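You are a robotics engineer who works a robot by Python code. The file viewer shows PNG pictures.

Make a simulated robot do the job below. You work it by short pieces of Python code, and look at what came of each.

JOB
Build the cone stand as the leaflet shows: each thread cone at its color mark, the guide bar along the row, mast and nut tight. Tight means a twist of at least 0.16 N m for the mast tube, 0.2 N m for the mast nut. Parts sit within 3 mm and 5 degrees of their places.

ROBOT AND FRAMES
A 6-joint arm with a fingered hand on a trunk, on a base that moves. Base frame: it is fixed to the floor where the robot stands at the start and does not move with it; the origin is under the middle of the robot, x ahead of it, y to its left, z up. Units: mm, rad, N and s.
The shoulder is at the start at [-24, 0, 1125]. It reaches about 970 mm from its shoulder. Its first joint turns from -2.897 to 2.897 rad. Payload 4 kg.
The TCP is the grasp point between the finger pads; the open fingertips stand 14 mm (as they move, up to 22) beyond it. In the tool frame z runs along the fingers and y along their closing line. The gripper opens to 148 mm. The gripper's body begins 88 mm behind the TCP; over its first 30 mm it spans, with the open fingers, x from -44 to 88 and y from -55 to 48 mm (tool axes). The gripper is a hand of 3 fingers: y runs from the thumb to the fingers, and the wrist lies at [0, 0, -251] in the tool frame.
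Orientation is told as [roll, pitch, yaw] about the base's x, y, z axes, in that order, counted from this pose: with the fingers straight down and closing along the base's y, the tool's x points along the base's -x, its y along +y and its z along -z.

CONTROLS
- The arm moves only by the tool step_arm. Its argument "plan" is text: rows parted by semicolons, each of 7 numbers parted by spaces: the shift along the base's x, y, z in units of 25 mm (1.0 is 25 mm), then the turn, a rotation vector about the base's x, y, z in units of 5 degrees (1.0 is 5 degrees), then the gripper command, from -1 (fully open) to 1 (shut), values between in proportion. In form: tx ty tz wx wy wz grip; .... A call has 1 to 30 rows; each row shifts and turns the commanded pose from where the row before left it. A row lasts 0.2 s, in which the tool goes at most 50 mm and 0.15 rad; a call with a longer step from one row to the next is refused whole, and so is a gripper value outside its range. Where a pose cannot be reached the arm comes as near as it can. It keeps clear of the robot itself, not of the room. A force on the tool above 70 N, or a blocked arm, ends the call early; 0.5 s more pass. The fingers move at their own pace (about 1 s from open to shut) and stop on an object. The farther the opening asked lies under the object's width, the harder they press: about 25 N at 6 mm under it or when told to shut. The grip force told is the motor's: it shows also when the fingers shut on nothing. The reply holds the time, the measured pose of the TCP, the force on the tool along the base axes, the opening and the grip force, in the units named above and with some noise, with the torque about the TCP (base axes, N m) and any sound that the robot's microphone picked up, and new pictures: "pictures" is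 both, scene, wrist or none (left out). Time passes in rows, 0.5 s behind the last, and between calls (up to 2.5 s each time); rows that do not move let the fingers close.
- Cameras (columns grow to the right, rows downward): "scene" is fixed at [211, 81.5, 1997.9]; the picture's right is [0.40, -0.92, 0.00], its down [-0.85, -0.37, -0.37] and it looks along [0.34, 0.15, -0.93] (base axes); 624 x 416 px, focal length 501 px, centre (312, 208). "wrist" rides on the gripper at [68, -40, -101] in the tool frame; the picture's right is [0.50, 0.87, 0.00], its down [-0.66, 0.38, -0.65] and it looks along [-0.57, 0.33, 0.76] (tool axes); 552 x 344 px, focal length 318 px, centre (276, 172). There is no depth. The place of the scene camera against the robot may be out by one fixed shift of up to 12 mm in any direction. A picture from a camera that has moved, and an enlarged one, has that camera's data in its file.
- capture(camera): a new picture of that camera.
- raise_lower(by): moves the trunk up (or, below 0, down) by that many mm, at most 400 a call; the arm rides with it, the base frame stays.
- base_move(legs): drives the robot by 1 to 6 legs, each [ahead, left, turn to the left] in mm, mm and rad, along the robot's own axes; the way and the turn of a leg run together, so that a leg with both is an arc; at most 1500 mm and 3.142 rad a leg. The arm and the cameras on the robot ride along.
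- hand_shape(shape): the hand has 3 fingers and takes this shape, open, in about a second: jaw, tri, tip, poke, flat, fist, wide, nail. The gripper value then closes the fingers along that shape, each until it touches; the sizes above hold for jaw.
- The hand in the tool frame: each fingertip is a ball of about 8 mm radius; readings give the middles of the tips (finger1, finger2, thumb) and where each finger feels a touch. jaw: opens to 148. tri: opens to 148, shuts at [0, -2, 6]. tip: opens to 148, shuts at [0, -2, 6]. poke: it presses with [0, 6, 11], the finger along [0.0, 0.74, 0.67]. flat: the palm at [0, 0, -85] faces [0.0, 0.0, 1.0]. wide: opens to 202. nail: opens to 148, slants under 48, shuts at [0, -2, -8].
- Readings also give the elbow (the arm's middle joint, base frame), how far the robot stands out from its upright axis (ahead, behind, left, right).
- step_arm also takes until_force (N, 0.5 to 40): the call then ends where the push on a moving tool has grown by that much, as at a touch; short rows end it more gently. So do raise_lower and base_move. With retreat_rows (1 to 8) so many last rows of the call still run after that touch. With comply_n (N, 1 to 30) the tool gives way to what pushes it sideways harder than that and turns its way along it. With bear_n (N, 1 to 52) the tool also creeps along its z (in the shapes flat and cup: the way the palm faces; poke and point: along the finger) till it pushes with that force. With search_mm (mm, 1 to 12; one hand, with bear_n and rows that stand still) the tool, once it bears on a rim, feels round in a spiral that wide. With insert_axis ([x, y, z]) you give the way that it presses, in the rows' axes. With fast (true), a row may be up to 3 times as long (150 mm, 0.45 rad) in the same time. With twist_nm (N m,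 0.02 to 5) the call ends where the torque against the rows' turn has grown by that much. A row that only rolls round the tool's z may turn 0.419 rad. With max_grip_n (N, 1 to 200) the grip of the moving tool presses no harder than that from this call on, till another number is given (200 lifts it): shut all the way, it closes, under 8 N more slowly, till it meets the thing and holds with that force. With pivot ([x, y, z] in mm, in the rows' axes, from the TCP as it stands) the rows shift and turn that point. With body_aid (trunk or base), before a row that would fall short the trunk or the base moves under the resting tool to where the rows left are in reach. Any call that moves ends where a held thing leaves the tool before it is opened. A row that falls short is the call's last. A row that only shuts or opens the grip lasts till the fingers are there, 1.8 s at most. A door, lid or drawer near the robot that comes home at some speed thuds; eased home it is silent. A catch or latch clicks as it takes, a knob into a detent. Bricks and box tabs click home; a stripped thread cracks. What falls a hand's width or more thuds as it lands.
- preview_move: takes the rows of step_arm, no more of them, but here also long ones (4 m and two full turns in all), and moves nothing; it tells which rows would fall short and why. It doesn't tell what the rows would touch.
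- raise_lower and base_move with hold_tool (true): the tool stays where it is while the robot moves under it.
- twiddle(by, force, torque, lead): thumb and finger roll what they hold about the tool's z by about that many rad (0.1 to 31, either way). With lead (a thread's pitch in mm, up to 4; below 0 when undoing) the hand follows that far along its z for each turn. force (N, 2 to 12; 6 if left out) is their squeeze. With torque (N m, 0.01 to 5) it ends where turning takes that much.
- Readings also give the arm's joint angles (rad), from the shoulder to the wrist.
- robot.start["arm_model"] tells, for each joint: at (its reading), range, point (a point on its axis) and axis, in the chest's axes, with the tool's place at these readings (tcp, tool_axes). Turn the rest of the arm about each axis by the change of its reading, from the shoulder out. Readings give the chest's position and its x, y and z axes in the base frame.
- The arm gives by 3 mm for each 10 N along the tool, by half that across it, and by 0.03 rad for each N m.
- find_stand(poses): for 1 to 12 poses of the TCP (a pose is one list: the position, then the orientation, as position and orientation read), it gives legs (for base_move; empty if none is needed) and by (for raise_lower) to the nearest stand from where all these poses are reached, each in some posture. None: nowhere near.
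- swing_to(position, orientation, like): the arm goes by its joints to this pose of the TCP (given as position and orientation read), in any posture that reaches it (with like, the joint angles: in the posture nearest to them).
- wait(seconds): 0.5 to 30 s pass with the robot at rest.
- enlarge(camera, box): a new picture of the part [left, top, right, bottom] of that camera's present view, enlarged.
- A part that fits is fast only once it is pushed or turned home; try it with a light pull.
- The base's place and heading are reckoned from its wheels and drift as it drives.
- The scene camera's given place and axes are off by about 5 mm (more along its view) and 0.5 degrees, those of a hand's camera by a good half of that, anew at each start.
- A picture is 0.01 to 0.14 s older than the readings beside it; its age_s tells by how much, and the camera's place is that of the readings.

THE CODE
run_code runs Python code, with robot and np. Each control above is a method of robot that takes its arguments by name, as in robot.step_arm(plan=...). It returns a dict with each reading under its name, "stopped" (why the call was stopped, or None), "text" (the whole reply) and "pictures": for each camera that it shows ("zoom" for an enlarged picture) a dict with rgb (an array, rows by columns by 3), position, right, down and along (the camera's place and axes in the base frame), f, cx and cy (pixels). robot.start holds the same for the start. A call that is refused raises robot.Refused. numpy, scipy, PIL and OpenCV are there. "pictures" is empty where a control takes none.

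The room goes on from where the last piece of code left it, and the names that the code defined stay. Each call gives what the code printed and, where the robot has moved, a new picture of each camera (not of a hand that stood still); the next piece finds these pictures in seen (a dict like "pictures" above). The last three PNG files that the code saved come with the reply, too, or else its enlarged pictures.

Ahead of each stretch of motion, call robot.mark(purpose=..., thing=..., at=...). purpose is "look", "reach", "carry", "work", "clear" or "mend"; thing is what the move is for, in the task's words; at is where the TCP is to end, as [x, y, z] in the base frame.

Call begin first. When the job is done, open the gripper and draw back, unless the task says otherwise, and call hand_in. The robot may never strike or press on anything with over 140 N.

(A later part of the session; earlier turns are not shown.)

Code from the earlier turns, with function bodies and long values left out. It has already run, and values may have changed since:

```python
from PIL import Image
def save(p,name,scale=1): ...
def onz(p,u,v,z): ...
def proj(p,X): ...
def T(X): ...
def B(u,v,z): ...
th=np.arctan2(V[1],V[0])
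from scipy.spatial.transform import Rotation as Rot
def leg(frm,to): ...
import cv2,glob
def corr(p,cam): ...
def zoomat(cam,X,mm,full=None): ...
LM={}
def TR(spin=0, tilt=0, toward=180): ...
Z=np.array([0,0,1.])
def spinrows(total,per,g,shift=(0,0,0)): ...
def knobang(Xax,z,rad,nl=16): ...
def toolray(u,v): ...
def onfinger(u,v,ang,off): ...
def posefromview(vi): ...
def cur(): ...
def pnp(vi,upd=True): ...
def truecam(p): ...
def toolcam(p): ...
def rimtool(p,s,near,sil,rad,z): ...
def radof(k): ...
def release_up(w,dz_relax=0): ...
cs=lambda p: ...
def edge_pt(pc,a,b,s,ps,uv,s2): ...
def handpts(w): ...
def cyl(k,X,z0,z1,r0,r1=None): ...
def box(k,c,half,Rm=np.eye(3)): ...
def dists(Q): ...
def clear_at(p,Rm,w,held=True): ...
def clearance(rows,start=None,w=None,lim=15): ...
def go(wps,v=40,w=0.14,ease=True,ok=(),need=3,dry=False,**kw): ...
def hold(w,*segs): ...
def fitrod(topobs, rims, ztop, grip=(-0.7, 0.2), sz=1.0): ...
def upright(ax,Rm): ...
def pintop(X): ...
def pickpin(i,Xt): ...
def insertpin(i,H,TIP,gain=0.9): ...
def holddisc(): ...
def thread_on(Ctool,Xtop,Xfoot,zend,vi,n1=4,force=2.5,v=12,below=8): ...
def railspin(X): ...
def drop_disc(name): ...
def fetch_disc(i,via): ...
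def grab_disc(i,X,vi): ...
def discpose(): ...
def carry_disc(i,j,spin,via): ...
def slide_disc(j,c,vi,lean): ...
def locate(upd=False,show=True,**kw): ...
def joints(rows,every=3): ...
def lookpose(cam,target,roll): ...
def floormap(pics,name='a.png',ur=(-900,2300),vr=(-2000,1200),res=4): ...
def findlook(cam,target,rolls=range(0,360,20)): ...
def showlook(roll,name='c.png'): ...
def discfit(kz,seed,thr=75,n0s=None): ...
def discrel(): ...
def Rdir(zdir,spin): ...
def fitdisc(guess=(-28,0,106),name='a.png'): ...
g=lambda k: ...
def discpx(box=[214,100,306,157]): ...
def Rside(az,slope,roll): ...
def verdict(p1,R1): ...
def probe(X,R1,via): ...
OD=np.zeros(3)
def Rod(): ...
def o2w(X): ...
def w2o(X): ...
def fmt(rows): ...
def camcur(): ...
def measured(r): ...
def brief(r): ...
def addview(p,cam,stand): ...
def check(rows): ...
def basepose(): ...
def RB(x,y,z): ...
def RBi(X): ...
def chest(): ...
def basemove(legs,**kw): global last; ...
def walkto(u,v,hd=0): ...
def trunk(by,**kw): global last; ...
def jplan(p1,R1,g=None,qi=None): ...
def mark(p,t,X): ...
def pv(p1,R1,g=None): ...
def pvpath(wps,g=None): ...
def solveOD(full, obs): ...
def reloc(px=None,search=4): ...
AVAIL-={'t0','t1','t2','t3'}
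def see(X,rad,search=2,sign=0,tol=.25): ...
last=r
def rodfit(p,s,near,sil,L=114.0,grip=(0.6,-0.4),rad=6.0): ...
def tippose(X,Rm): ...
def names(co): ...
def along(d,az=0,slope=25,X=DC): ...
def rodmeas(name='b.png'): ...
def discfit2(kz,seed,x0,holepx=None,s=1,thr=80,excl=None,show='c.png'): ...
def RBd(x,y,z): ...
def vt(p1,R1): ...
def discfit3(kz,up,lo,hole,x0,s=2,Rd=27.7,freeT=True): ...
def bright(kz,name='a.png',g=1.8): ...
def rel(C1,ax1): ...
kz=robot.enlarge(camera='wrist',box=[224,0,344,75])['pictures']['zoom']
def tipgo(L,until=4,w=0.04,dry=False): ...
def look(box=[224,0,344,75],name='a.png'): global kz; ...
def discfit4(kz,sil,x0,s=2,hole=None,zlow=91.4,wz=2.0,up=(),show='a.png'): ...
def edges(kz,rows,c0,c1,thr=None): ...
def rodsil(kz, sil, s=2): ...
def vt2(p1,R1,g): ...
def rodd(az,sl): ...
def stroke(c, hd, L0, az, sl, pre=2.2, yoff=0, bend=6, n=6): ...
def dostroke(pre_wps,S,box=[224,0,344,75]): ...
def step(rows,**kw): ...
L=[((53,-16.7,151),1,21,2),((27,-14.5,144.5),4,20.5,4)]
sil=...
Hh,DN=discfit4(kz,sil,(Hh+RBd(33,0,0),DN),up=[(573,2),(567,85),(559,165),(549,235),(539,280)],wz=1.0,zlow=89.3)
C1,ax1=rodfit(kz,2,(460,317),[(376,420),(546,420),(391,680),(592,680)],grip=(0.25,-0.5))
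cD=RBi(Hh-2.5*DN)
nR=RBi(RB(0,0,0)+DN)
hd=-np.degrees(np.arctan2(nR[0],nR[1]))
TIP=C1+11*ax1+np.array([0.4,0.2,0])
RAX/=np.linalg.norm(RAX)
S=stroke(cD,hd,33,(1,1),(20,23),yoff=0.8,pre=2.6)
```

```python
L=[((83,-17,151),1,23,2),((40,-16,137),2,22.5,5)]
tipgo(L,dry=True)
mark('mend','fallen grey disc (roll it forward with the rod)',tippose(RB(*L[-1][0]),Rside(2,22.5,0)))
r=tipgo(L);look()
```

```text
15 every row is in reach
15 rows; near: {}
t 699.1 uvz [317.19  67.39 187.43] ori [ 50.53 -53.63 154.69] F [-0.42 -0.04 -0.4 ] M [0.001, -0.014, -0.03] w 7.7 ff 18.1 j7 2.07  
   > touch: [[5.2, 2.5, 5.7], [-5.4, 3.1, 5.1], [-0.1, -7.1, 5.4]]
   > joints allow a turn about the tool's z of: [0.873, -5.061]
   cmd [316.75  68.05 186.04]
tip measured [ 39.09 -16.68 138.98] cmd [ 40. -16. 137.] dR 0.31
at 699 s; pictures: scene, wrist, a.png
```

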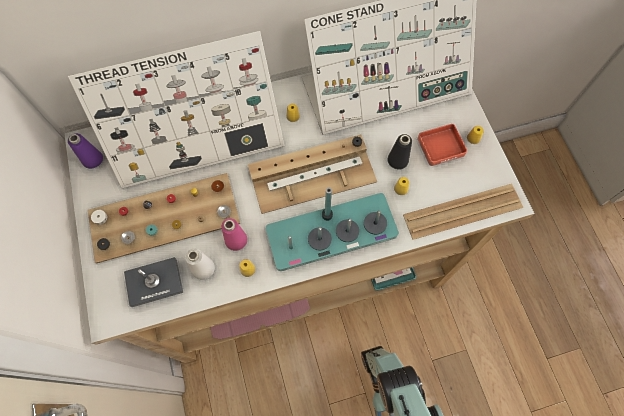

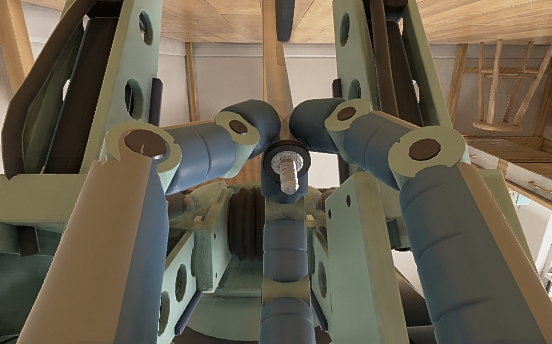

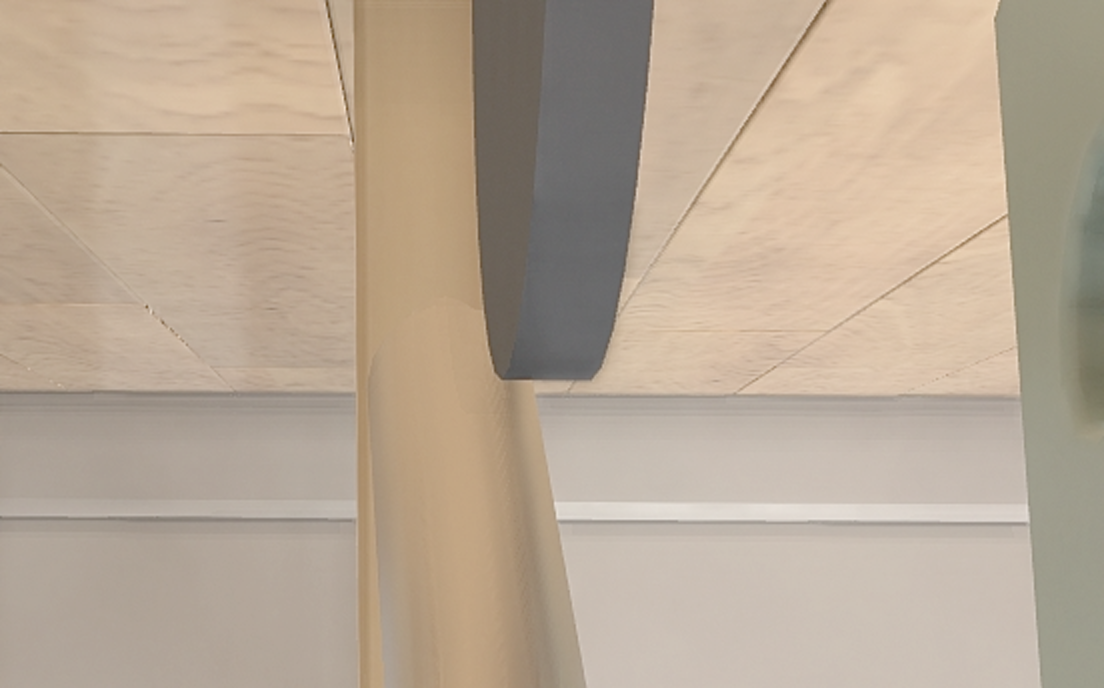

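```python
sil=[(472,2),(473,100),(477,200),(483,290),(490,350),(498,377),(550,380),(591,379),(601,366),(615,322),(628,255),(640,170),(648,85),(654,2)]
Hh,DN=discfit4(kz,sil,(Hh+RBd(32,0,0),DN),up=[(546,2),(541,100),(534,200),(526,285),(517,345)],wz=1.0,zlow=89.0)
C1,ax1=rodfit(kz,2,(452,307),[(369,420),(540,420),(385,680),(586,680)],grip=(0.25,-0.5));tp,d,e,w_=rel(C1,ax1)
cD=RBi(Hh-2.5*DN);nR=RBi(RB(0,0,0)+DN);hd=-np.degrees(np.arctan2(nR[0],nR[1]));print(cD,hd)
```

```text
hole [101.82 -16.94 115.6 ] n [0.04 1.   0.  ] top [101.82 -16.97 143.3 ] bottom [101.65 -21.9   87.89] res [-0.4, 0.3, -0.2, -0.3, 0.3, 0.6, 0.5, -0.6, -1.3, -0.7, 0.1, 1.0, 0.5, -0.1, -0.7, -0.3, -0.1, 0.6, 1.0, -1.1]
grip [ 0.11 -0.52  6.  ] shoulder [ -1.45  -6.05 113.9 ] tilt [-0.83 -2.93] res [ 0.1 -0.1 -0.1 -0.3 -0.3 -0.2 -0.   0.1]
tip [ 40.11 -15.03 136.52] rel hole: rear 48.5 down -43.5 height -0.3 alpha 0.8 deflection [-0.04 -1.08  0.05]
[101.74 -19.43 115.6 ] -2.0217452782343406
at 699 s; pictures: a.png
```

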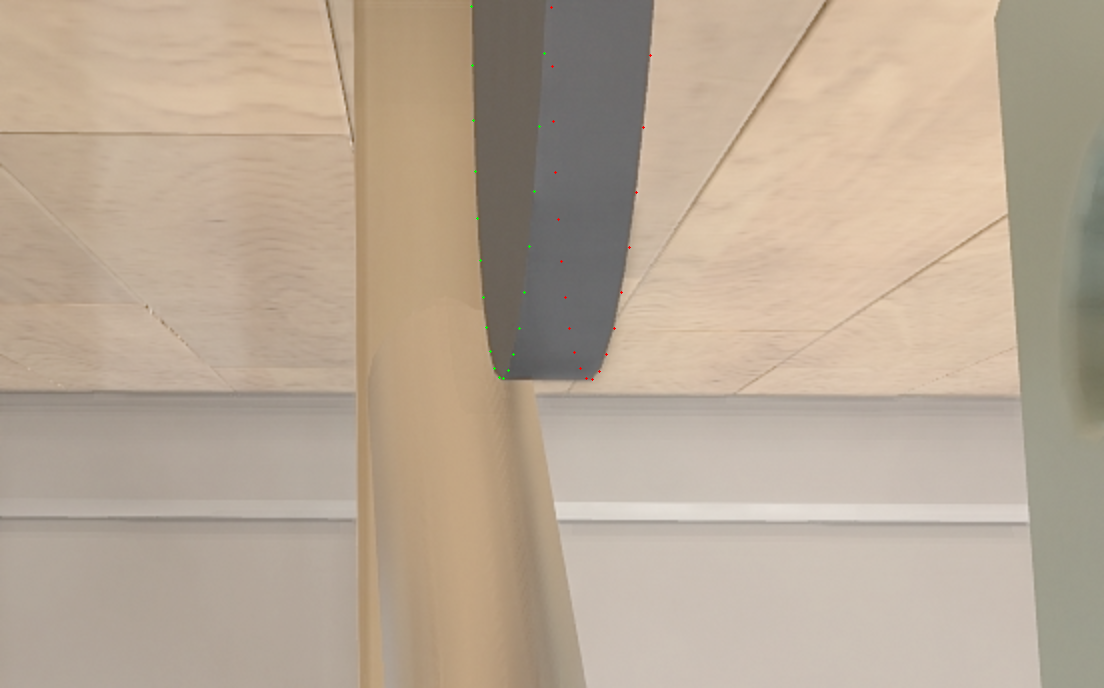

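```python
TIP=C1+11*ax1;RAX=ax1
S=stroke(cD,hd,51,(1,1),(22.5,31),yoff=0.0,pre=2.6,n=9)
for a in S: print(a)
S=S[:-1];S[-1]=(S[-2][0]*0.3+S[-1][0]*0.7,1,S[-2][2]*0.3+S[-1][2]*0.7,2.0)
dostroke([],S)
```

```text
travel 44.10937772382065 crossing drift -0.21866695349168047
disc ends at [158.23 -21.43 115.6 ]
(array([ 40.05, -17.21, 130.16]), 1, 22.5, 1.6)
(array([ 42.65, -17.3 , 124.1 ]), np.float64(1.0), np.float64(22.5), 1.6)
(array([ 52.57, -17.62, 125.05]), np.float64(1.0), np.float64(23.5625), 3.0)
(array([ 62.43, -17.94, 126.18]), np.float64(1.0), np.float64(24.625), 3.0)
(array([ 72.23, -18.26, 127.47]), np.float64(1.0), np.float64(25.6875), 3.0)
(array([ 81.97, -18.59, 128.91]), np.float64(1.0), np.float64(26.75), 3.0)
(array([ 91.63, -18.91, 130.52]), np.float64(1.0), np.float64(27.8125), 3.0)
(array([101.22, -19.24, 132.29]), np.float64(1.0), np.float64(28.875), 3.0)
(array([110.72, -19.57, 134.21]), np.float64(1.0), np.float64(29.9375), 3.0)
(array([120.15, -19.9 , 136.29]), np.float64(1.0), np.float64(31.0), 3.0)
(array([143.11, -20.71, 139.89]), np.float64(1.0), np.float64(31.0), 2.5)
every row is in reach
7 rows; near: {}
t 701.0 uvz [321.28  69.54 174.73] ori [ 50.71 -53.63 153.83] F [-0.74  0.36  0.  ] M [0.014, 0.001, 0.0] w 7.8 ff 16.9 j7 2.065  
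   > touch: [[4.7, 3.4, 5.0], [-4.8, 3.4, 5.3], [1.0, -6.7, 5.5]]
   > joints allow a turn about the tool's z of: [0.873, -5.061]
   cmd [321.03  70.49 173.61]
tip measured [ 41.38 -18.08 125.89] cmd [ 42.65 -17.3  124.1 ] dR 0.42
27 rows; near: {}
t 706.9 uvz [324.78 136.7  202.29] ori [ 40.16 -48.76 161.68] F [-0.63 -0.91 -0.1 ] M [-0.022, 0.005, -0.01] w 7.8 ff 17.0 j7 2.059  
   > touch: [[4.9, 3.3, 6.2], [-4.6, 2.6, 4.9], [0.0, -6.0, 4.9]]
   > joints allow a turn about the tool's z of: [0.873, -5.061]
   cmd [324.12 136.93 200.99]
tip measured [116.78 -20.57 137.46] cmd [117.32 -19.8  135.66] dR 0.29
at 707 s; pictures: scene, wrist, a.png
```

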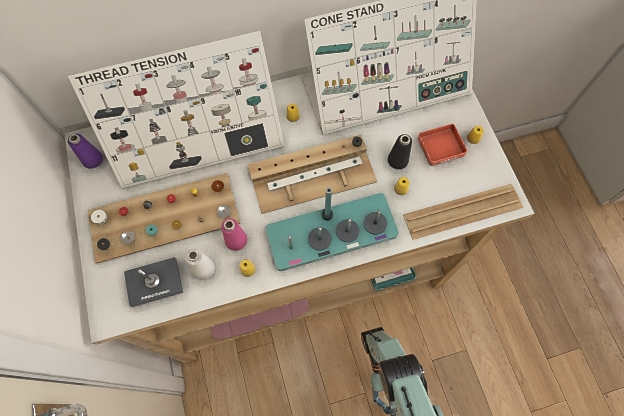

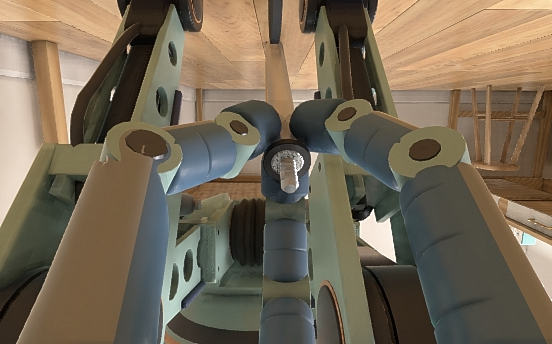

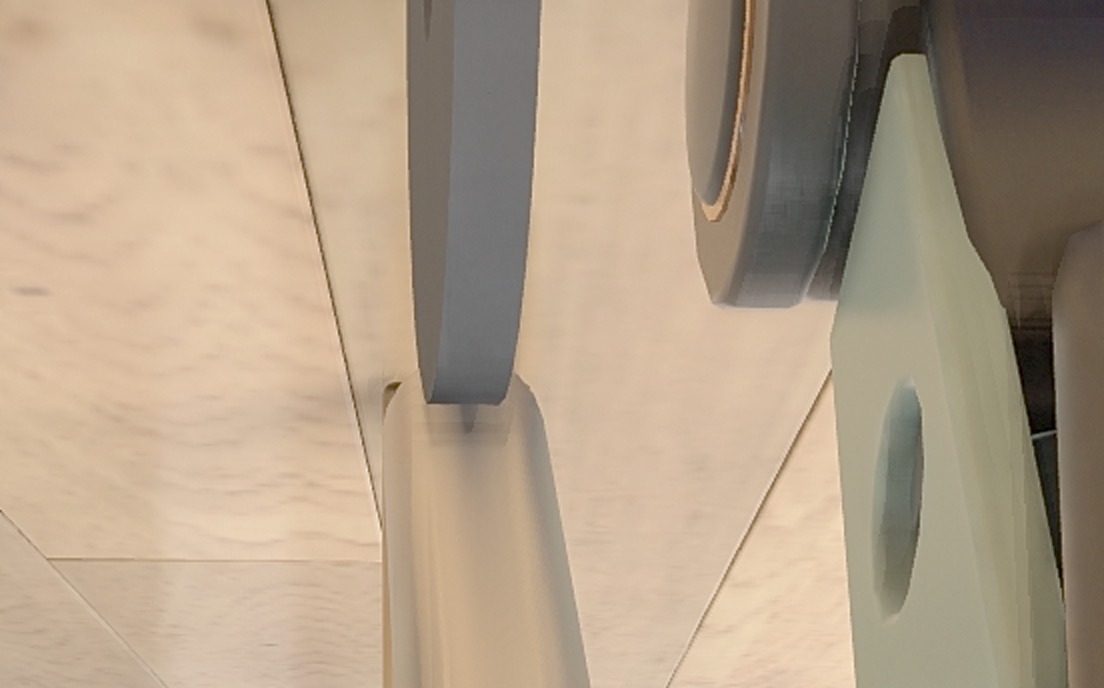

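```python
sil=[(407,2),(408,100),(410,200),(414,300),(419,365),(426,401),(465,404),(500,404),(509,388),(518,330),(527,250),(535,140),(541,20)]
Hh,DN=discfit4(kz,sil,(Hh+RBd(42,-1.5,0),DN),up=[(454,20),(451,120),(447,220),(442,310),(437,370)],wz=1.0,zlow=88.5,show=None)
cD=RBi(Hh-2.5*DN);nR=RBi(RB(0,0,0)+DN);hd=-np.degrees(np.arctan2(nR[0],nR[1]));print(cD,hd)
print(OD,last['stands out'])
pR0=RBi(cur()[0])
mark('mend','upper mast (turn toward its rack, the rod steadying the disc)',B(299-210,150+97,201))
r=basemove([[0,0,np.radians(45)]],until_force=10)
print(RBi(cur()[0]),pR0,r['trunk travel left (down, up)']);look()
```

```text
hole [142.54 -18.62 117.06] n [0.05 1.   0.01] top [142.53 -18.86 144.76] bottom [142.28 -23.38  89.32] res [0.5, 0.0, -0.0, -0.1, -0.3, -0.6, 0.4, 0.1, 0.3, -1.0, -0.3, 0.2, 1.0, 0.2, -0.4, -0.6, -0.3, 0.5, 0.8]
[142.4  -21.12 117.04] -3.1474924715738806
[-3.02  3.35  0.01] [493.0, 307.0, 345.0, 260.0]
t 714.4 uvz [154.64  89.34 203.27] ori [  40.28  -48.7  -151.79] F [-0.14 -0.79  0.  ] M [-0.013, -0.015, -0.03] w 7.7 ff 17.9 j7 2.059  
   > touch: [[4.1, 3.0, 6.6], [-5.5, 2.8, 5.0], [-0.4, -6.2, 4.9]]
   cmd [154.64  89.34 203.27]
robot [296.58 -88.06] 46.0 [493.0, 307.0, 345.0, 260.0]
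[225.31 -29.14 203.27] [223.87 -24.49 200.99] [1.0, 317.0]
at 714 s; pictures: scene, wrist, a.png
```

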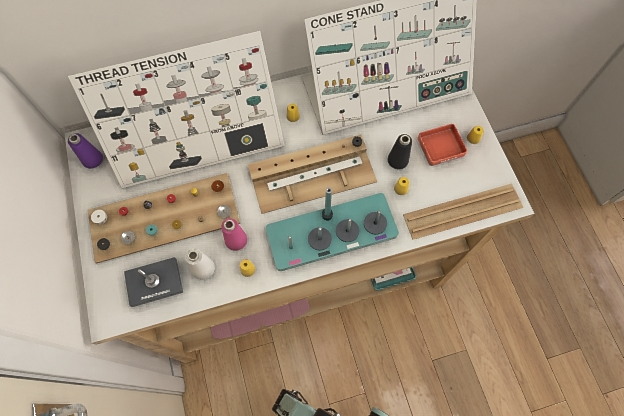

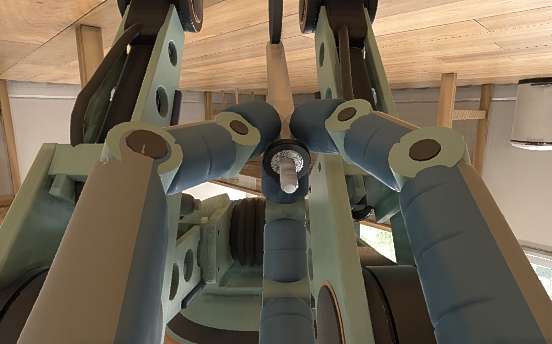

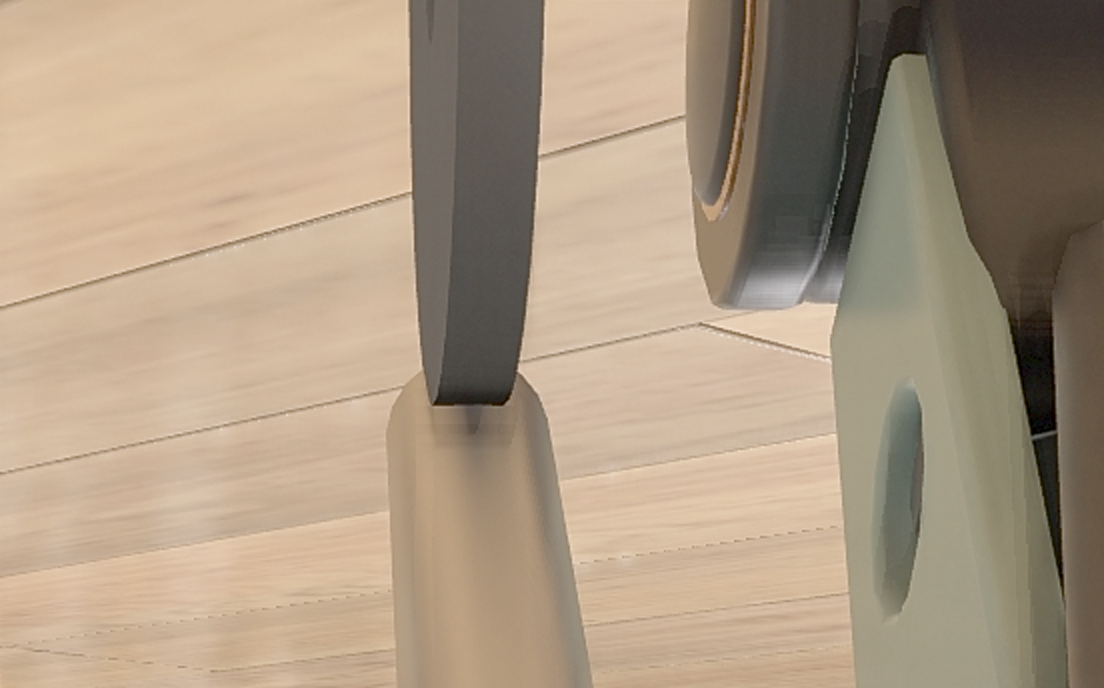

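```python
X=B(299,150,0);lg=leg(basepose(),[X[0],X[1],th+np.radians(71)]);print(lg)
r=basemove([lg],until_force=10)
print(RBi(cur()[0]),pR0,r['trunk travel left (down, up)'],r['text']);look()
```

```text
[123.23768606560753, -205.90735304400272, 0.4357775374066881]
t 720.4 uvz [ 95.45 244.96 202.35] ori [  40.28  -48.76 -126.75] F [0.45 0.54 0.3 ] M [0.026, 0.031, 0.05] w 8.0 ff 17.5 j7 2.059  
   > touch: [[5.1, 3.5, 6.3], [-5.3, 3.4, 5.1], [0.1, -5.8, 5.0]]
   cmd [ 95.45 244.96 202.35]
robot [298.05 147.73] 71.0 [493.0, 307.0, 345.0, 260.0]
[223.21 -26.03 202.35] [223.87 -24.49 200.99] [1.0, 317.0] clock: 720.4
position: [252.4, 83.4, 201.2]
orientation: [0.703, -0.851, -2.039]
force: [0.7, 0.0, 0.3]
wrist_torque: [0.04, 0.0, 0.05]
grip_width: 8.0
finger_force: 17.5
shape: jaw
fingertips: [[8.8, 5.0, 5.5], [-9.5, 5.2, 5.2], [-0.1, -11.1, 4.7]]
touch: [[5.1, 3.5, 6.3], [-5.3, 3.4, 5.1], [0.1, -5.8, 5.0]]
joint angles: [0.042, 1.791, 0.0, 0.817, -0.049, 1.33, 2.059]
elbow: [211.0, 159.8, 648.4]
trunk travel left (down, up): [1.0, 317.0]
robot x, y, heading: [304.7, -134.5, 1.928]
stands out: [493.0, 307.0, 345.0, 260.0]
chest position: [319.2, -173.4, 857.6]
chest axes: [[-0.3425, 0.9078, -0.2421], [-0.9356, -0.353, 0.0], [-0.0854, 0.2265, 0.9703]]
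at 720 s; pictures: scene, wrist, a.png
```

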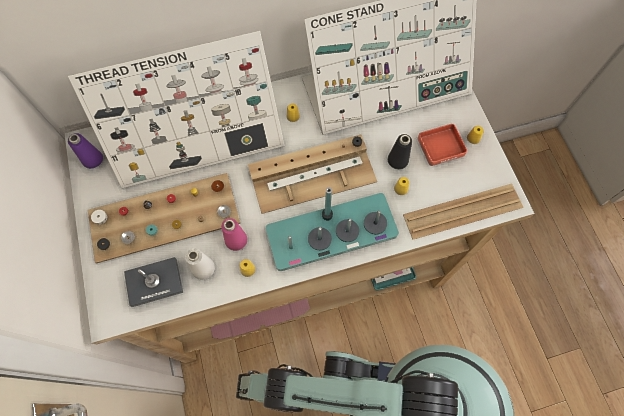

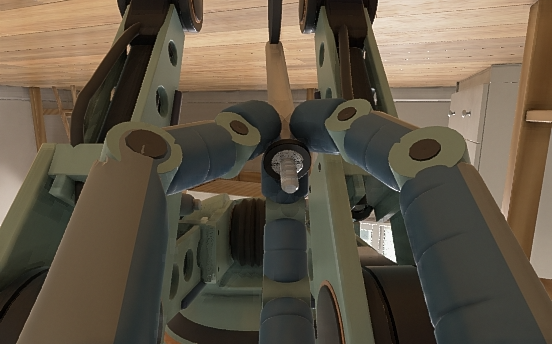

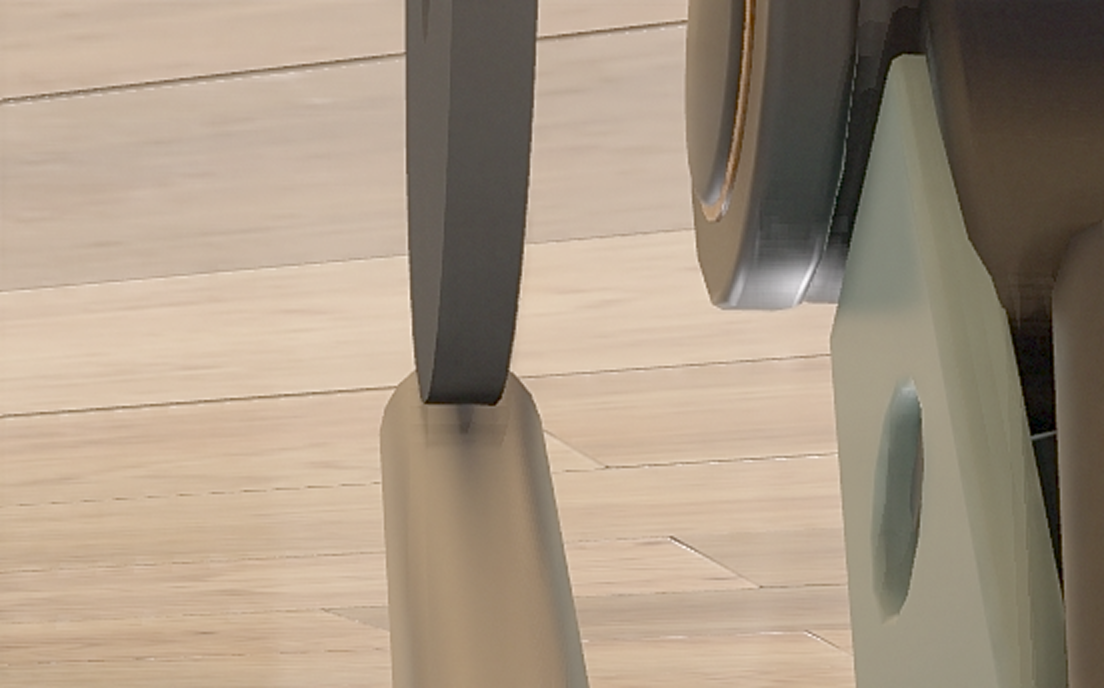

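```python
_basepose0=basepose
BP={'b':None}
def basepose():
    if BP['b'] is None: return _basepose0()
    b=BP['b'];X=o2w([b[0],b[1],0]);return np.array([X[0],X[1],b[2]+OD[2]])
_basemove0=basemove
def basemove(legs,**kw):
    BP['b']=None;r=_basemove0(legs,**kw);BP['b']=list(r['robot x, y, heading']);return r
BP['b']=[304.7,-134.5,1.930]
p,Rm=cur();m=RBd(-np.sin(.55),0,np.cos(.55))
t1=p+m*9;t2=t1+RBd(12,0,26)
mark('mend','fallen grey disc (take the rod off it)',t2)
r=go([(t1,Rm,1,1.6),(t2,Rm,1,6)],until_force=4)
look([216,0,360,90])
```

```text
12 rows; near: {}
t 723.4 uvz [ 88.6  248.88 235.72] ori [  40.16  -48.64 -126.63] F [0.41 0.18 0.4 ] M [0.047, 0.026, -0.01] w 8.0 ff 17.7 j7 2.061  
   > touch: [[5.1, 3.5, 6.1], [-4.7, 3.2, 5.5], [0.2, -6.1, 5.5]]
   > joints allow a turn about the tool's z of: [0.873, -5.061]
   cmd [ 88.55 247.32 236.02]
at 723 s; pictures: scene, wrist, a.png
```

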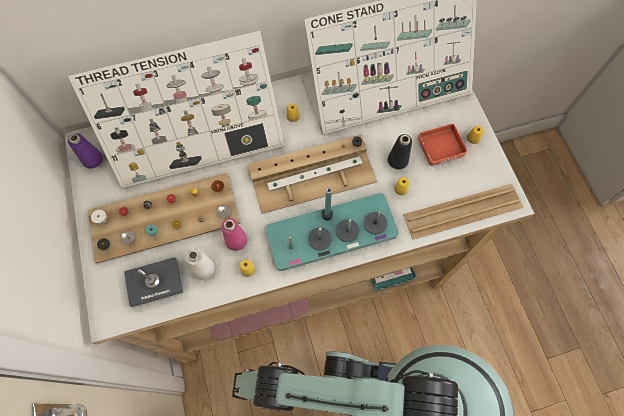

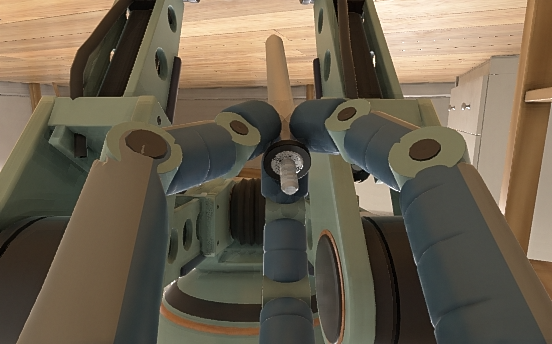

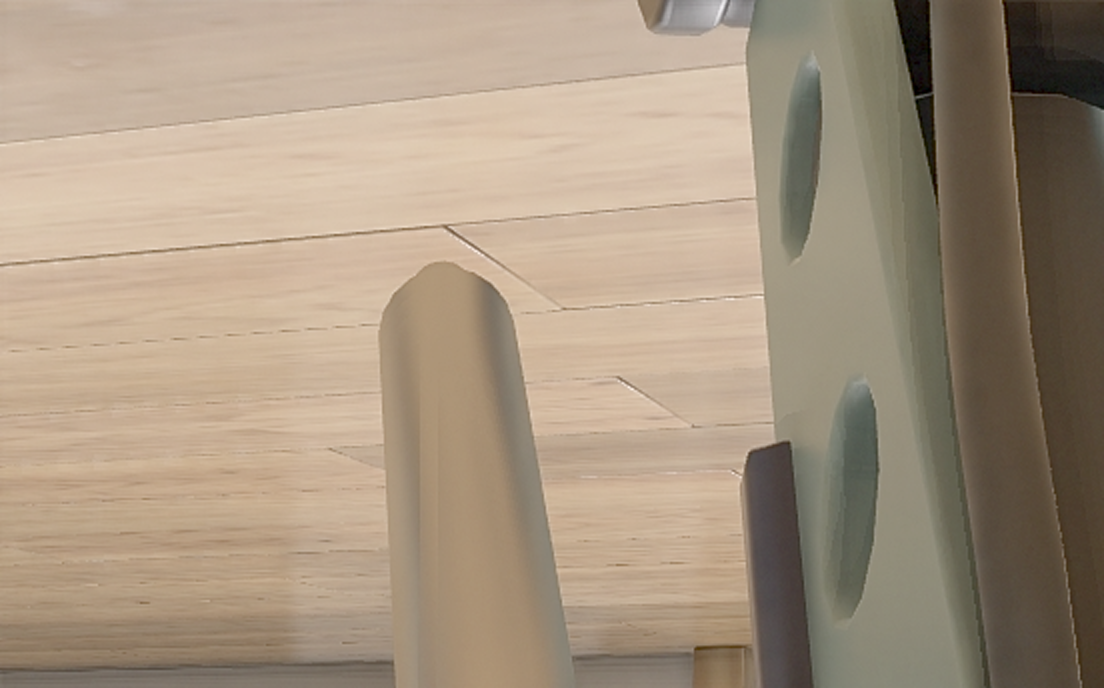

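```python
wps=jplan(RB(410,35,620),Rside(0,90,0),1)
for w_ in wps: print(RBi(w_[0]),RBi(w_[0]+w_[1]@TIP),T(w_[0]))
mark('mend','upper mast (back to its rack)',B(263.7,779.7,1040))
r=go(wps,v=35,w=0.11)
kz=zoomat('wrist',RB(143,-21,118),45);bright(kz)
```

```text
target q [0.01 0.28 2.15 0.31 0.44 3.  ] 29.67
[281.41 -15.67 273.11] [184.75  -6.92 194.23] [ 36.83 253.59 273.11]
[325.15  -5.2  316.37] [240.78   7.33 224.9 ] [ -7.94 257.83 316.37]
[360.81   4.51 364.29] [290.43  20.12 262.09] [-44.83 260.17 364.29]
[387.83  13.06 415.29] [332.78  30.91 304.41] [-73.15 260.82 415.29]
[405.89  20.05 467.68] [367.17  39.2  350.31] [-92.51 260.05 467.68]
[415.    25.14 519.81] [393.2   44.57 398.19] [-102.77  258.18  519.81]
[415.42  28.06 570.05] [410.75  46.68 446.46] [-104.12  255.55  570.05]
[410.  35. 620.] [416.8   35.31 495.11] [-101.23  247.23  620.  ]
16 rows; near: {}
NOT MOVED: would fall short: row 15, 16 (row 15: joint 6 at its end (1 is at the shoulder); short by 22.0 mm and 0.122 rad; another posture of the arm reaches the last pose; with body_aid the robot looks for a place from which the rows are in reach)
Traceback (most recent call last):
  File "code182", line 4, in <module>
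    r=go(wps,v=35,w=0.11)
  File "code49", line 59, in go
    if 'every row' not in t: print('NOT MOVED:',t);raise RuntimeError('reach')
                                                   ^^^^^^^^^^^^^^^^^^^^^^^^^^^
RuntimeError: reach
at 723 s; pictures: scene, wrist
```

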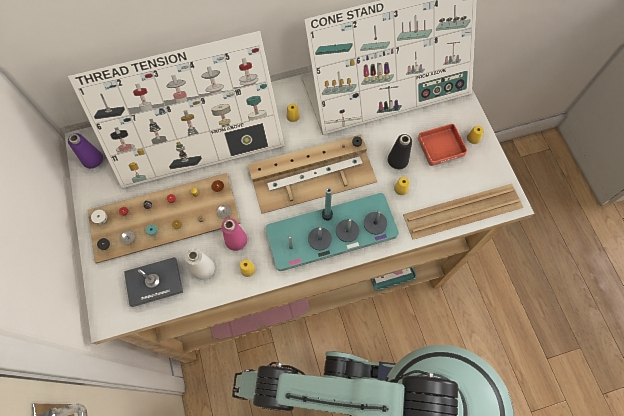

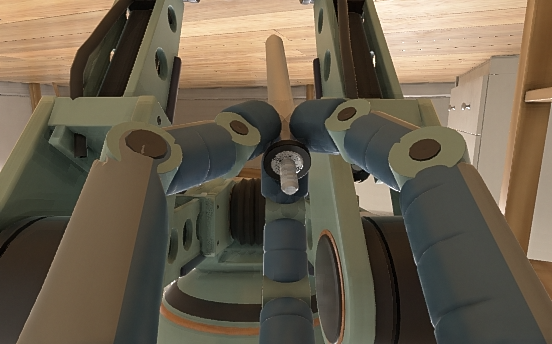

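```python
def Rside(az,slope,roll):
    a=np.radians(az);s=np.radians(slope);zd=RB(-np.cos(s)*np.cos(a),-np.cos(s)*np.sin(a),-np.sin(s))-RB(0,0,0)
    return Rdir(zd,-180+az+np.degrees(basepose()[2]-th))@Rot.from_rotvec([0,0,np.radians(roll)]).as_matrix()
print(np.degrees(Rot.from_matrix(Rside(1,30.7,0)@cur()[1].T).as_rotvec()))
wps=jplan(RB(410,35,620),Rside(0,90,0),1)
for w_ in wps: print(RBi(w_[0]),RBi(w_[0]+w_[1]@TIP),T(w_[0]))
r=go(wps,v=35,w=0.11)
kz=zoomat('wrist',RB(143,-21,118),45);bright(kz)
```

```text
[ 0.47 -0.15 -0.31]
target q [-0.08  0.29  2.1  -0.04  0.51  2.21] 0.0
[282.51 -20.89 273.94] [184.83 -17.9  195.88] [ 37.48 258.88 273.94]
[326.89 -13.86 317.82] [240.19 -11.89 227.7 ] [ -6.78 266.59 317.82]
[362.83  -5.81 366.18] [288.61  -4.4  265.52] [-43.4  270.59 366.18]
[389.86   2.82 417.45] [329.37   4.2  307.98] [-71.76 271.17 417.45]
[407.81  11.6  470.01] [362.08  13.47 353.62] [-91.59 268.67 470.01]
[416.83  20.11 522.29] [386.6   23.02 400.96] [-102.88  263.53  522.29]
[417.33  28.01 572.76] [403.08  32.48 448.58] [-105.9   256.22  572.76]
[410.  35. 620.] [411.91  41.53 495.11] [-101.23  247.23  620.  ]
15 rows; near: {}
t 726.9 uvz [-101.18  247.64  620.48] ori [   0.29   -0.29 -109.27] F [-0.44  0.1   0.1 ] M [0.021, 0.009, 0.03] w 7.8 ff 17.3 j7 2.213  
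   > touch: [[4.9, 3.3, 5.4], [-4.8, 2.9, 5.0], [0.0, -5.2, 4.8]]
   > joints allow a turn about the tool's z of: [0.698, -5.236]
   cmd [-101.23  247.23  620.  ]
at 727 s; pictures: scene, wrist, a.png
```

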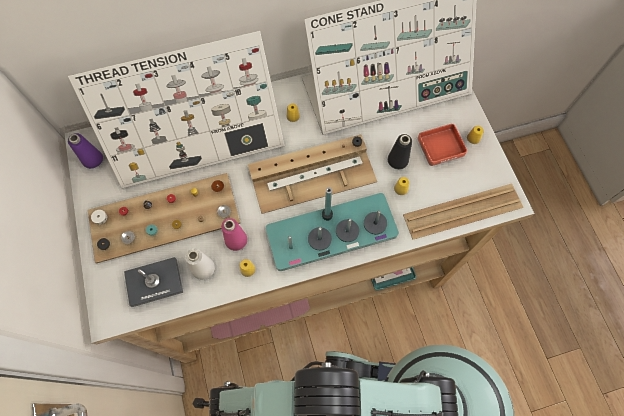

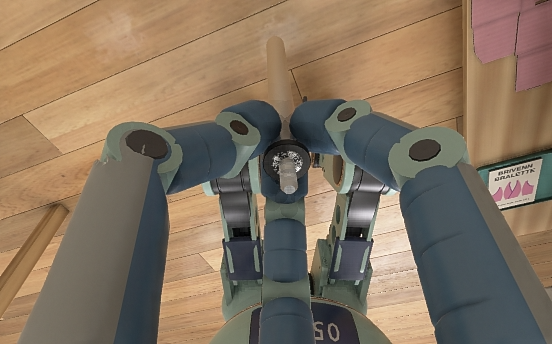

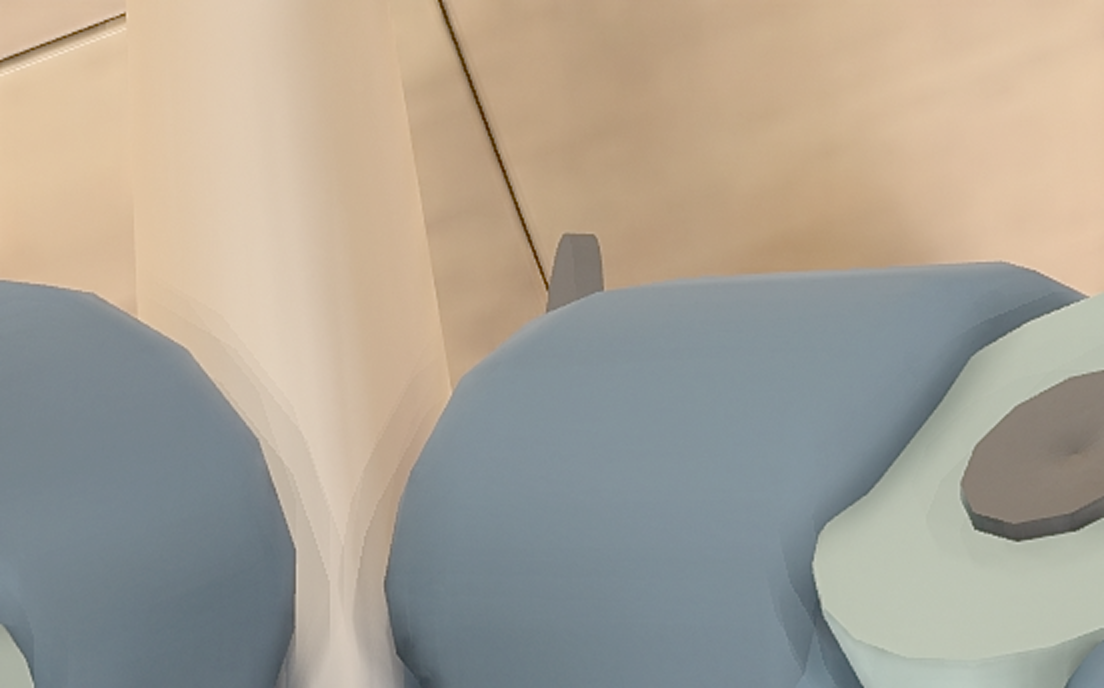

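```python
r=trunk(285)
print(T(cur()[0]),T(np.array(r['elbow'])))
kz=zoomat('wrist',RB(143,-21,118),45);bright(kz)
hold(8,(-22,-4,9),(0,114,6),(114,125,3))
wps=[(B(-85,310,1090),TR(-118),1),(B(30,470,1160),TR(-140),1),(B(175,640,1170),TR(-165),1),(B(258,765,1110),TR(-176),1),(B(263.7,779.7,1045),TR(-176),1,25)]
rows=go(wps,v=38,dry=True);print(check(rows))
```

```text
t 731.0 uvz [-101.3   247.15  903.83] ori [   0.17    0.17 -109.33] F [-0.18 -0.37 -0.9 ] M [-0.021, -0.009, -0.02] w 7.5 ff 17.6 j7 2.192  
   > touch: [[4.5, 2.9, 6.5], [-5.4, 2.9, 5.9], [0.1, -7.0, 4.9]]
   cmd [-101.3   247.15  903.83]
[519.0, 270.0, 345.0, 260.0] [-284.0, 32.0] [-0.077, 0.428, 0.0, 2.072, -0.023, 0.52, 2.192]
[-101.3   247.15  903.83] [ 100.5   202.38 1431.5 ]
25 rows; near: {}
every row is in reach
at 731 s; pictures: scene, wrist, a.png
```

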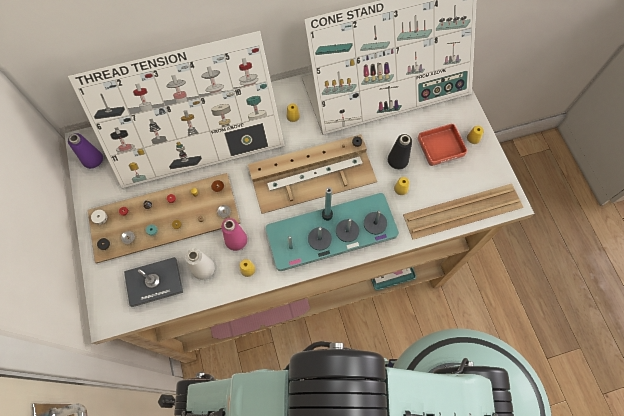

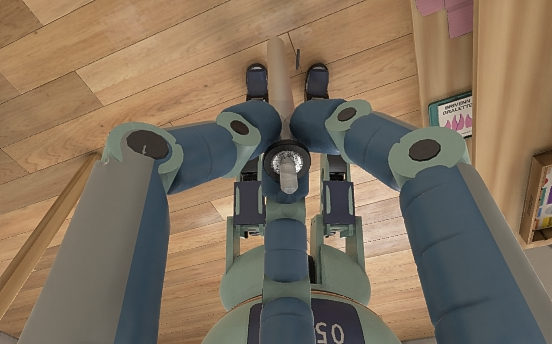

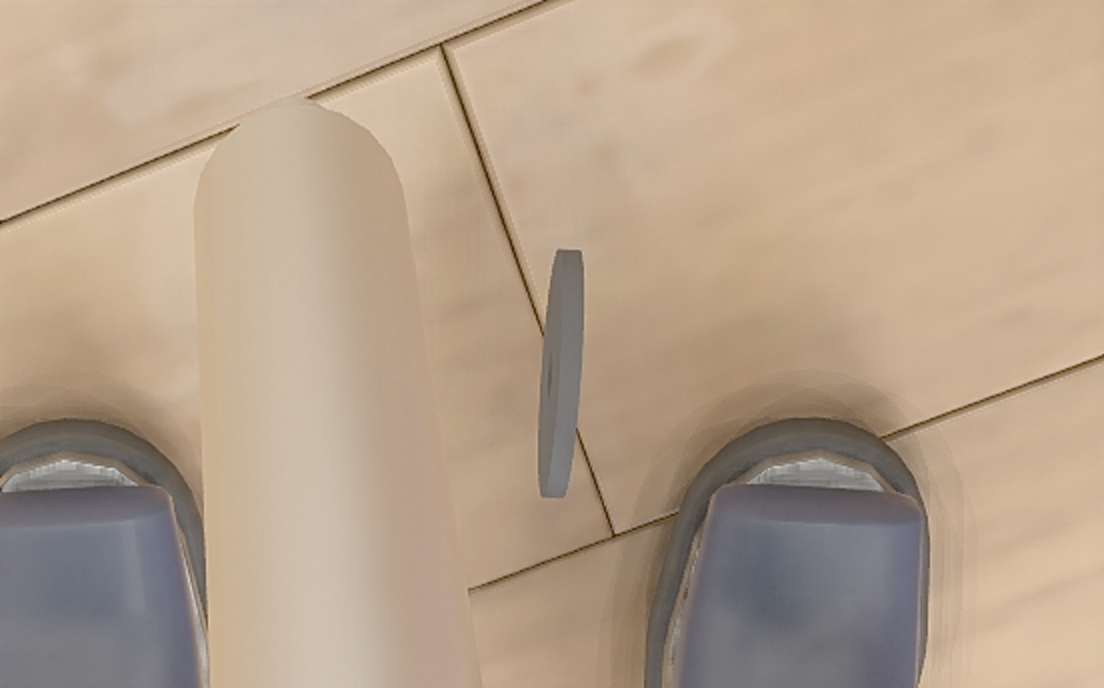

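```python
r=go(wps,v=36)
print(r['joint angles'])
full=robot.capture(camera='wrist')['pictures']['wrist'];im=cv2.resize(np.asarray(full['rgb']),None,fx=2,fy=2,interpolation=cv2.INTER_CUBIC);pc=corr(full,'wrist')
print(AVAIL)
for k_ in AVAIL:
    uv=proj(pc,LM[k_])*2
    if 0<uv[0]<1104 and 0<uv[1]<688: cv2.circle(im,(int(uv[0]),int(uv[1])),3,(255,0,0),1);cv2.putText(im,k_,(int(uv[0])+5,int(uv[1])),0,0.5,(255,0,0));print(k_,uv.round(0))
Image.fromarray(im).save('a.png')
```

```text
26 rows; near: {}
t 736.7 uvz [ 264.    781.46 1046.01] ori [   0.06   -0.34 -176.48] F [-0.24 -0.45 -0.7 ] M [0.019, 0.023, 0.01] w 7.8 ff 25.3 j7 2.046  
   > touch: [[5.1, 3.3, 4.5], [-4.1, 3.5, 4.7], [0.2, -6.1, 4.9]]
   > joints allow a turn about the tool's z of: [0.873, -5.061]
   cmd [ 263.7  779.7 1045. ]
[1.19, 0.791, 0.0, 1.023, 0.12, 1.292, 2.046]
{'b4', 'y1', 'black', 'y3', 'y2', 'b3', 'bc', 'purple', 'b2', 'y0', 'pink', 'b1', 'white'}
b4 [690. 141.]
y1 [831. 353.]
black [1007.  331.]
b3 [540. 138.]
bc [465. 136.]
b2 [389. 135.]
y0 [112. 441.]
b1 [238. 132.]
at 737 s; pictures: scene, wrist, a.png
```

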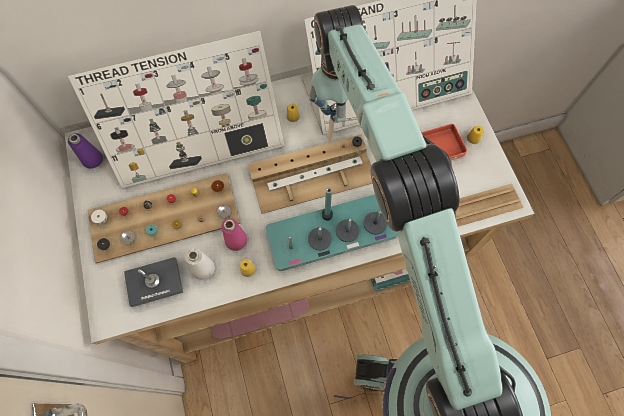

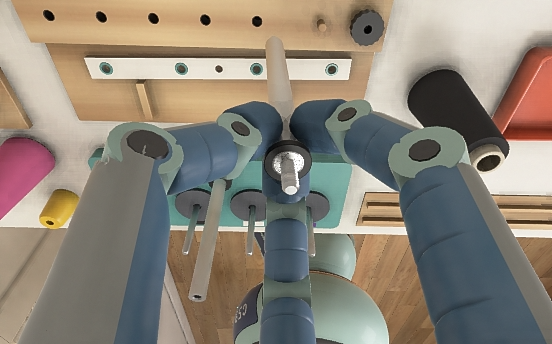

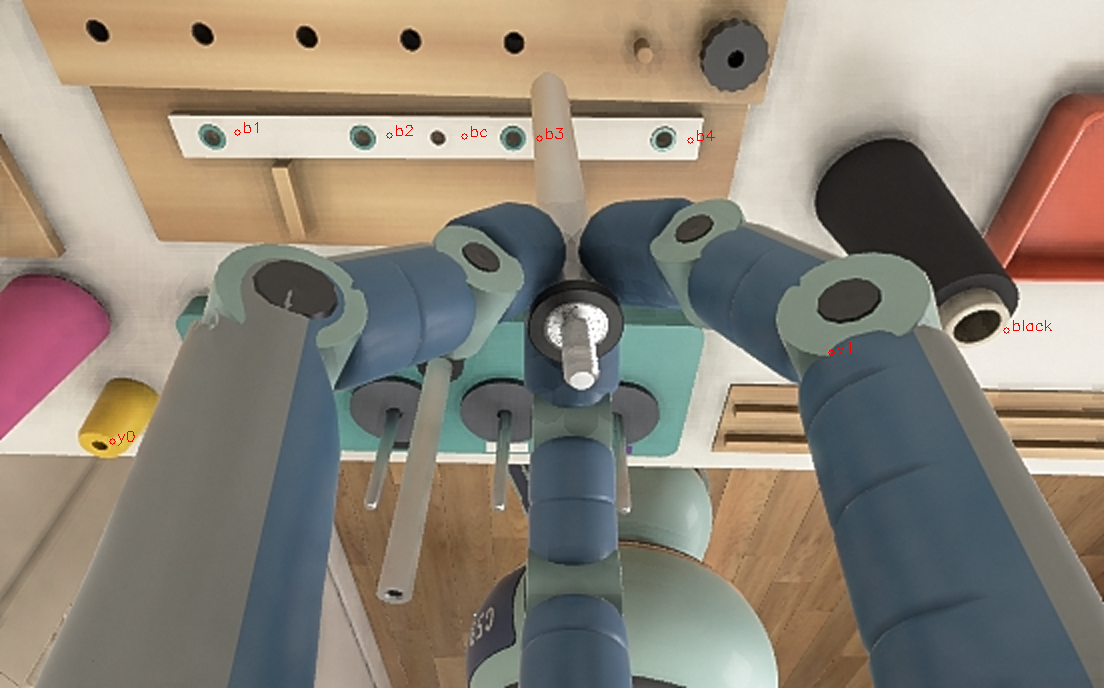

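```python
reloc({k_:(a/2,b/2) for k_,(a,b) in dict(b1=(212,137),b2=(362,137),bc=(438,138),b3=(513,138),b4=(664,139),y0=(100,444),black=(976,325)).items()})
kz=robot.enlarge(camera='wrist',box=[228,5,320,63])['pictures']['zoom'];save(kz,'a.png',2)
print([k_ for k_ in LM],LM.get('um') is not None and T(LM['um']))
```

```text
OD [11.07  1.38] -0.83 res 0.426 tcp [ 283.27  782.04 1047.05] robot [302.9  147.87] 69.8
view 44 ['black', 'b3', 'b4', 'bc', 'b2', 'b1', 'y0']
pnp [ 283.08  782.12 1046.65] minus cmd [-0.19  0.08 -0.4 ] rot [ 0.03 -0.01 -0.01] res [0.16, 0.14, 0.08, 0.11, 0.07, 0.02, 0.07]
OD [10.84  1.38] -0.84 res 0.166 tcp [ 283.07  782.11 1046.66] robot [302.62 147.87] 69.8
['h0', 'h1', 'h2', 'h3', 'b1', 'b2', 'b3', 'b4', 'bc', 'nut', 'tube', 'y0', 'pink', 'white', 'y3', 'y1', 'y2', 'black', 'purple', 'd0', 'd1', 'd2', 'd3', 'stud', 'p0', 'p1', 'p2', 'p3', 'um', 't0', 't1', 't2', 't3'] [ 263.71  779.73 1008.94]
at 737 s; pictures: m.png, a.png
```

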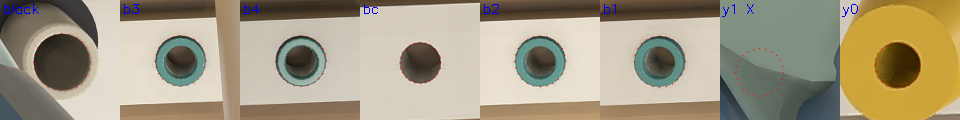

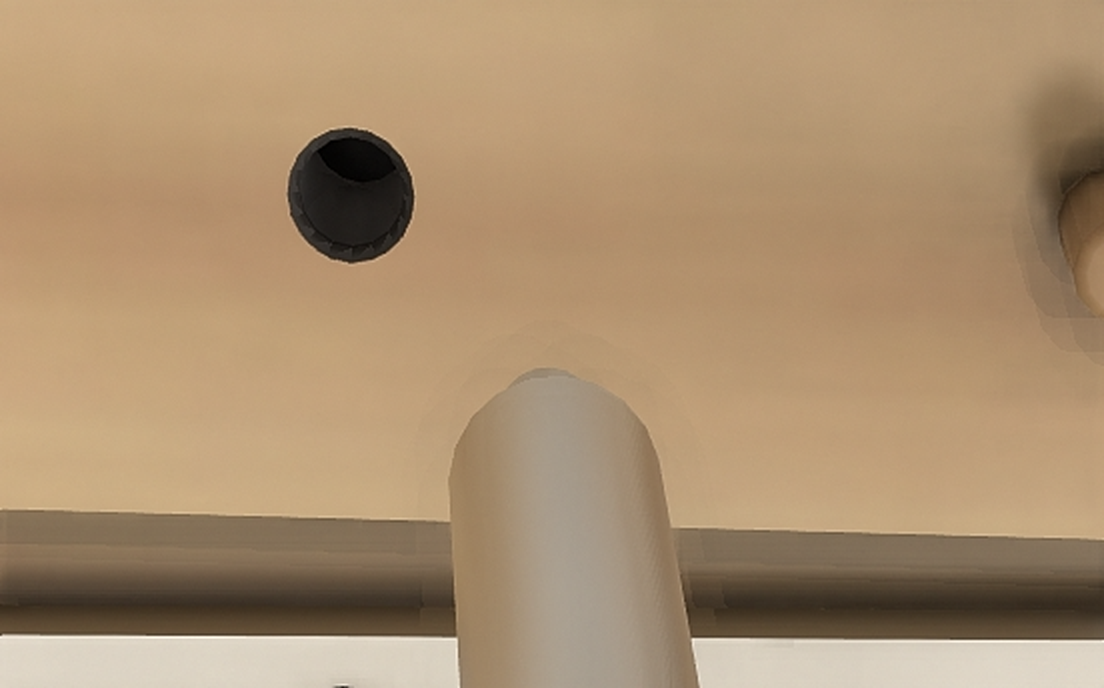

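```python
pc=corr(truecam(kz),'wrist');HR=onz(pc,351/2,195/2,873.8);print('hole',T(HR),'dia',np.linalg.norm(onz(pc,289/2,195/2,873.8)-onz(pc,414/2,195/2,873.8)))
C1,ax1=rodfit(kz,2,(553,376),[(450,500),(666,500),(460,680),(698,680)],grip=(0.25,-0.5));TIP=C1+11*ax1;RAX=ax1
Rm=upright(ax1,cur()[1]);tgt=tippose(HR+Z*7,Rm);print(T(tgt))
mark('mend','upper mast (back to its rack)',tippose(HR-Z*11,Rm))
r=go([(tgt+Z*12,Rm,1,12),(tgt,Rm,1,6)],until_force=4)
locate();kz=robot.enlarge(camera='wrist',box=[228,5,320,63])['pictures']['zoom'];save(kz,'a.png',2)
```

```text
hole [263.39 779.03 873.8 ] dia 8.527279099937035
grip [ 0.25 -0.36  6.  ] shoulder [ -2.86  -4.21 114.05] tilt [-1.65 -2.04] res [ 0.2 -0.2 -0.4 -0.5 -0.3  0.   0.2  0.2]
[ 263.33  778.59 1005.96]
6 rows; near: {'rack': (4.1, 5)}
t 739.2 uvz [ 263.59  776.94 1005.31] ori [   2.35    1.6  -176.37] F [-0.01  0.14 -1.  ] M [-0.004, 0.042, 0.05] w 7.7 ff 24.9 j7 2.114  
   > touch: [[5.1, 2.7, 4.6], [-5.4, 3.0, 5.0], [0.7, -6.1, 4.5]]
   > joints allow a turn about the tool's z of: [0.873, -5.061]
   cmd [ 263.33  778.59 1005.96]
view 46 ['b3', 'bc', 'black', 'b2', 'b4', 'b1', 'y0']
pnp [ 262.91  776.76 1005.41] minus cmd [-0.42 -1.84 -0.55] rot [-0.09 -0.3   0.  ] res [0.12, 0.11, 0.15, 0.08, 0.06, 0.08, 0.08]
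at 739 s; pictures: scene, wrist, m.png, a.png
```

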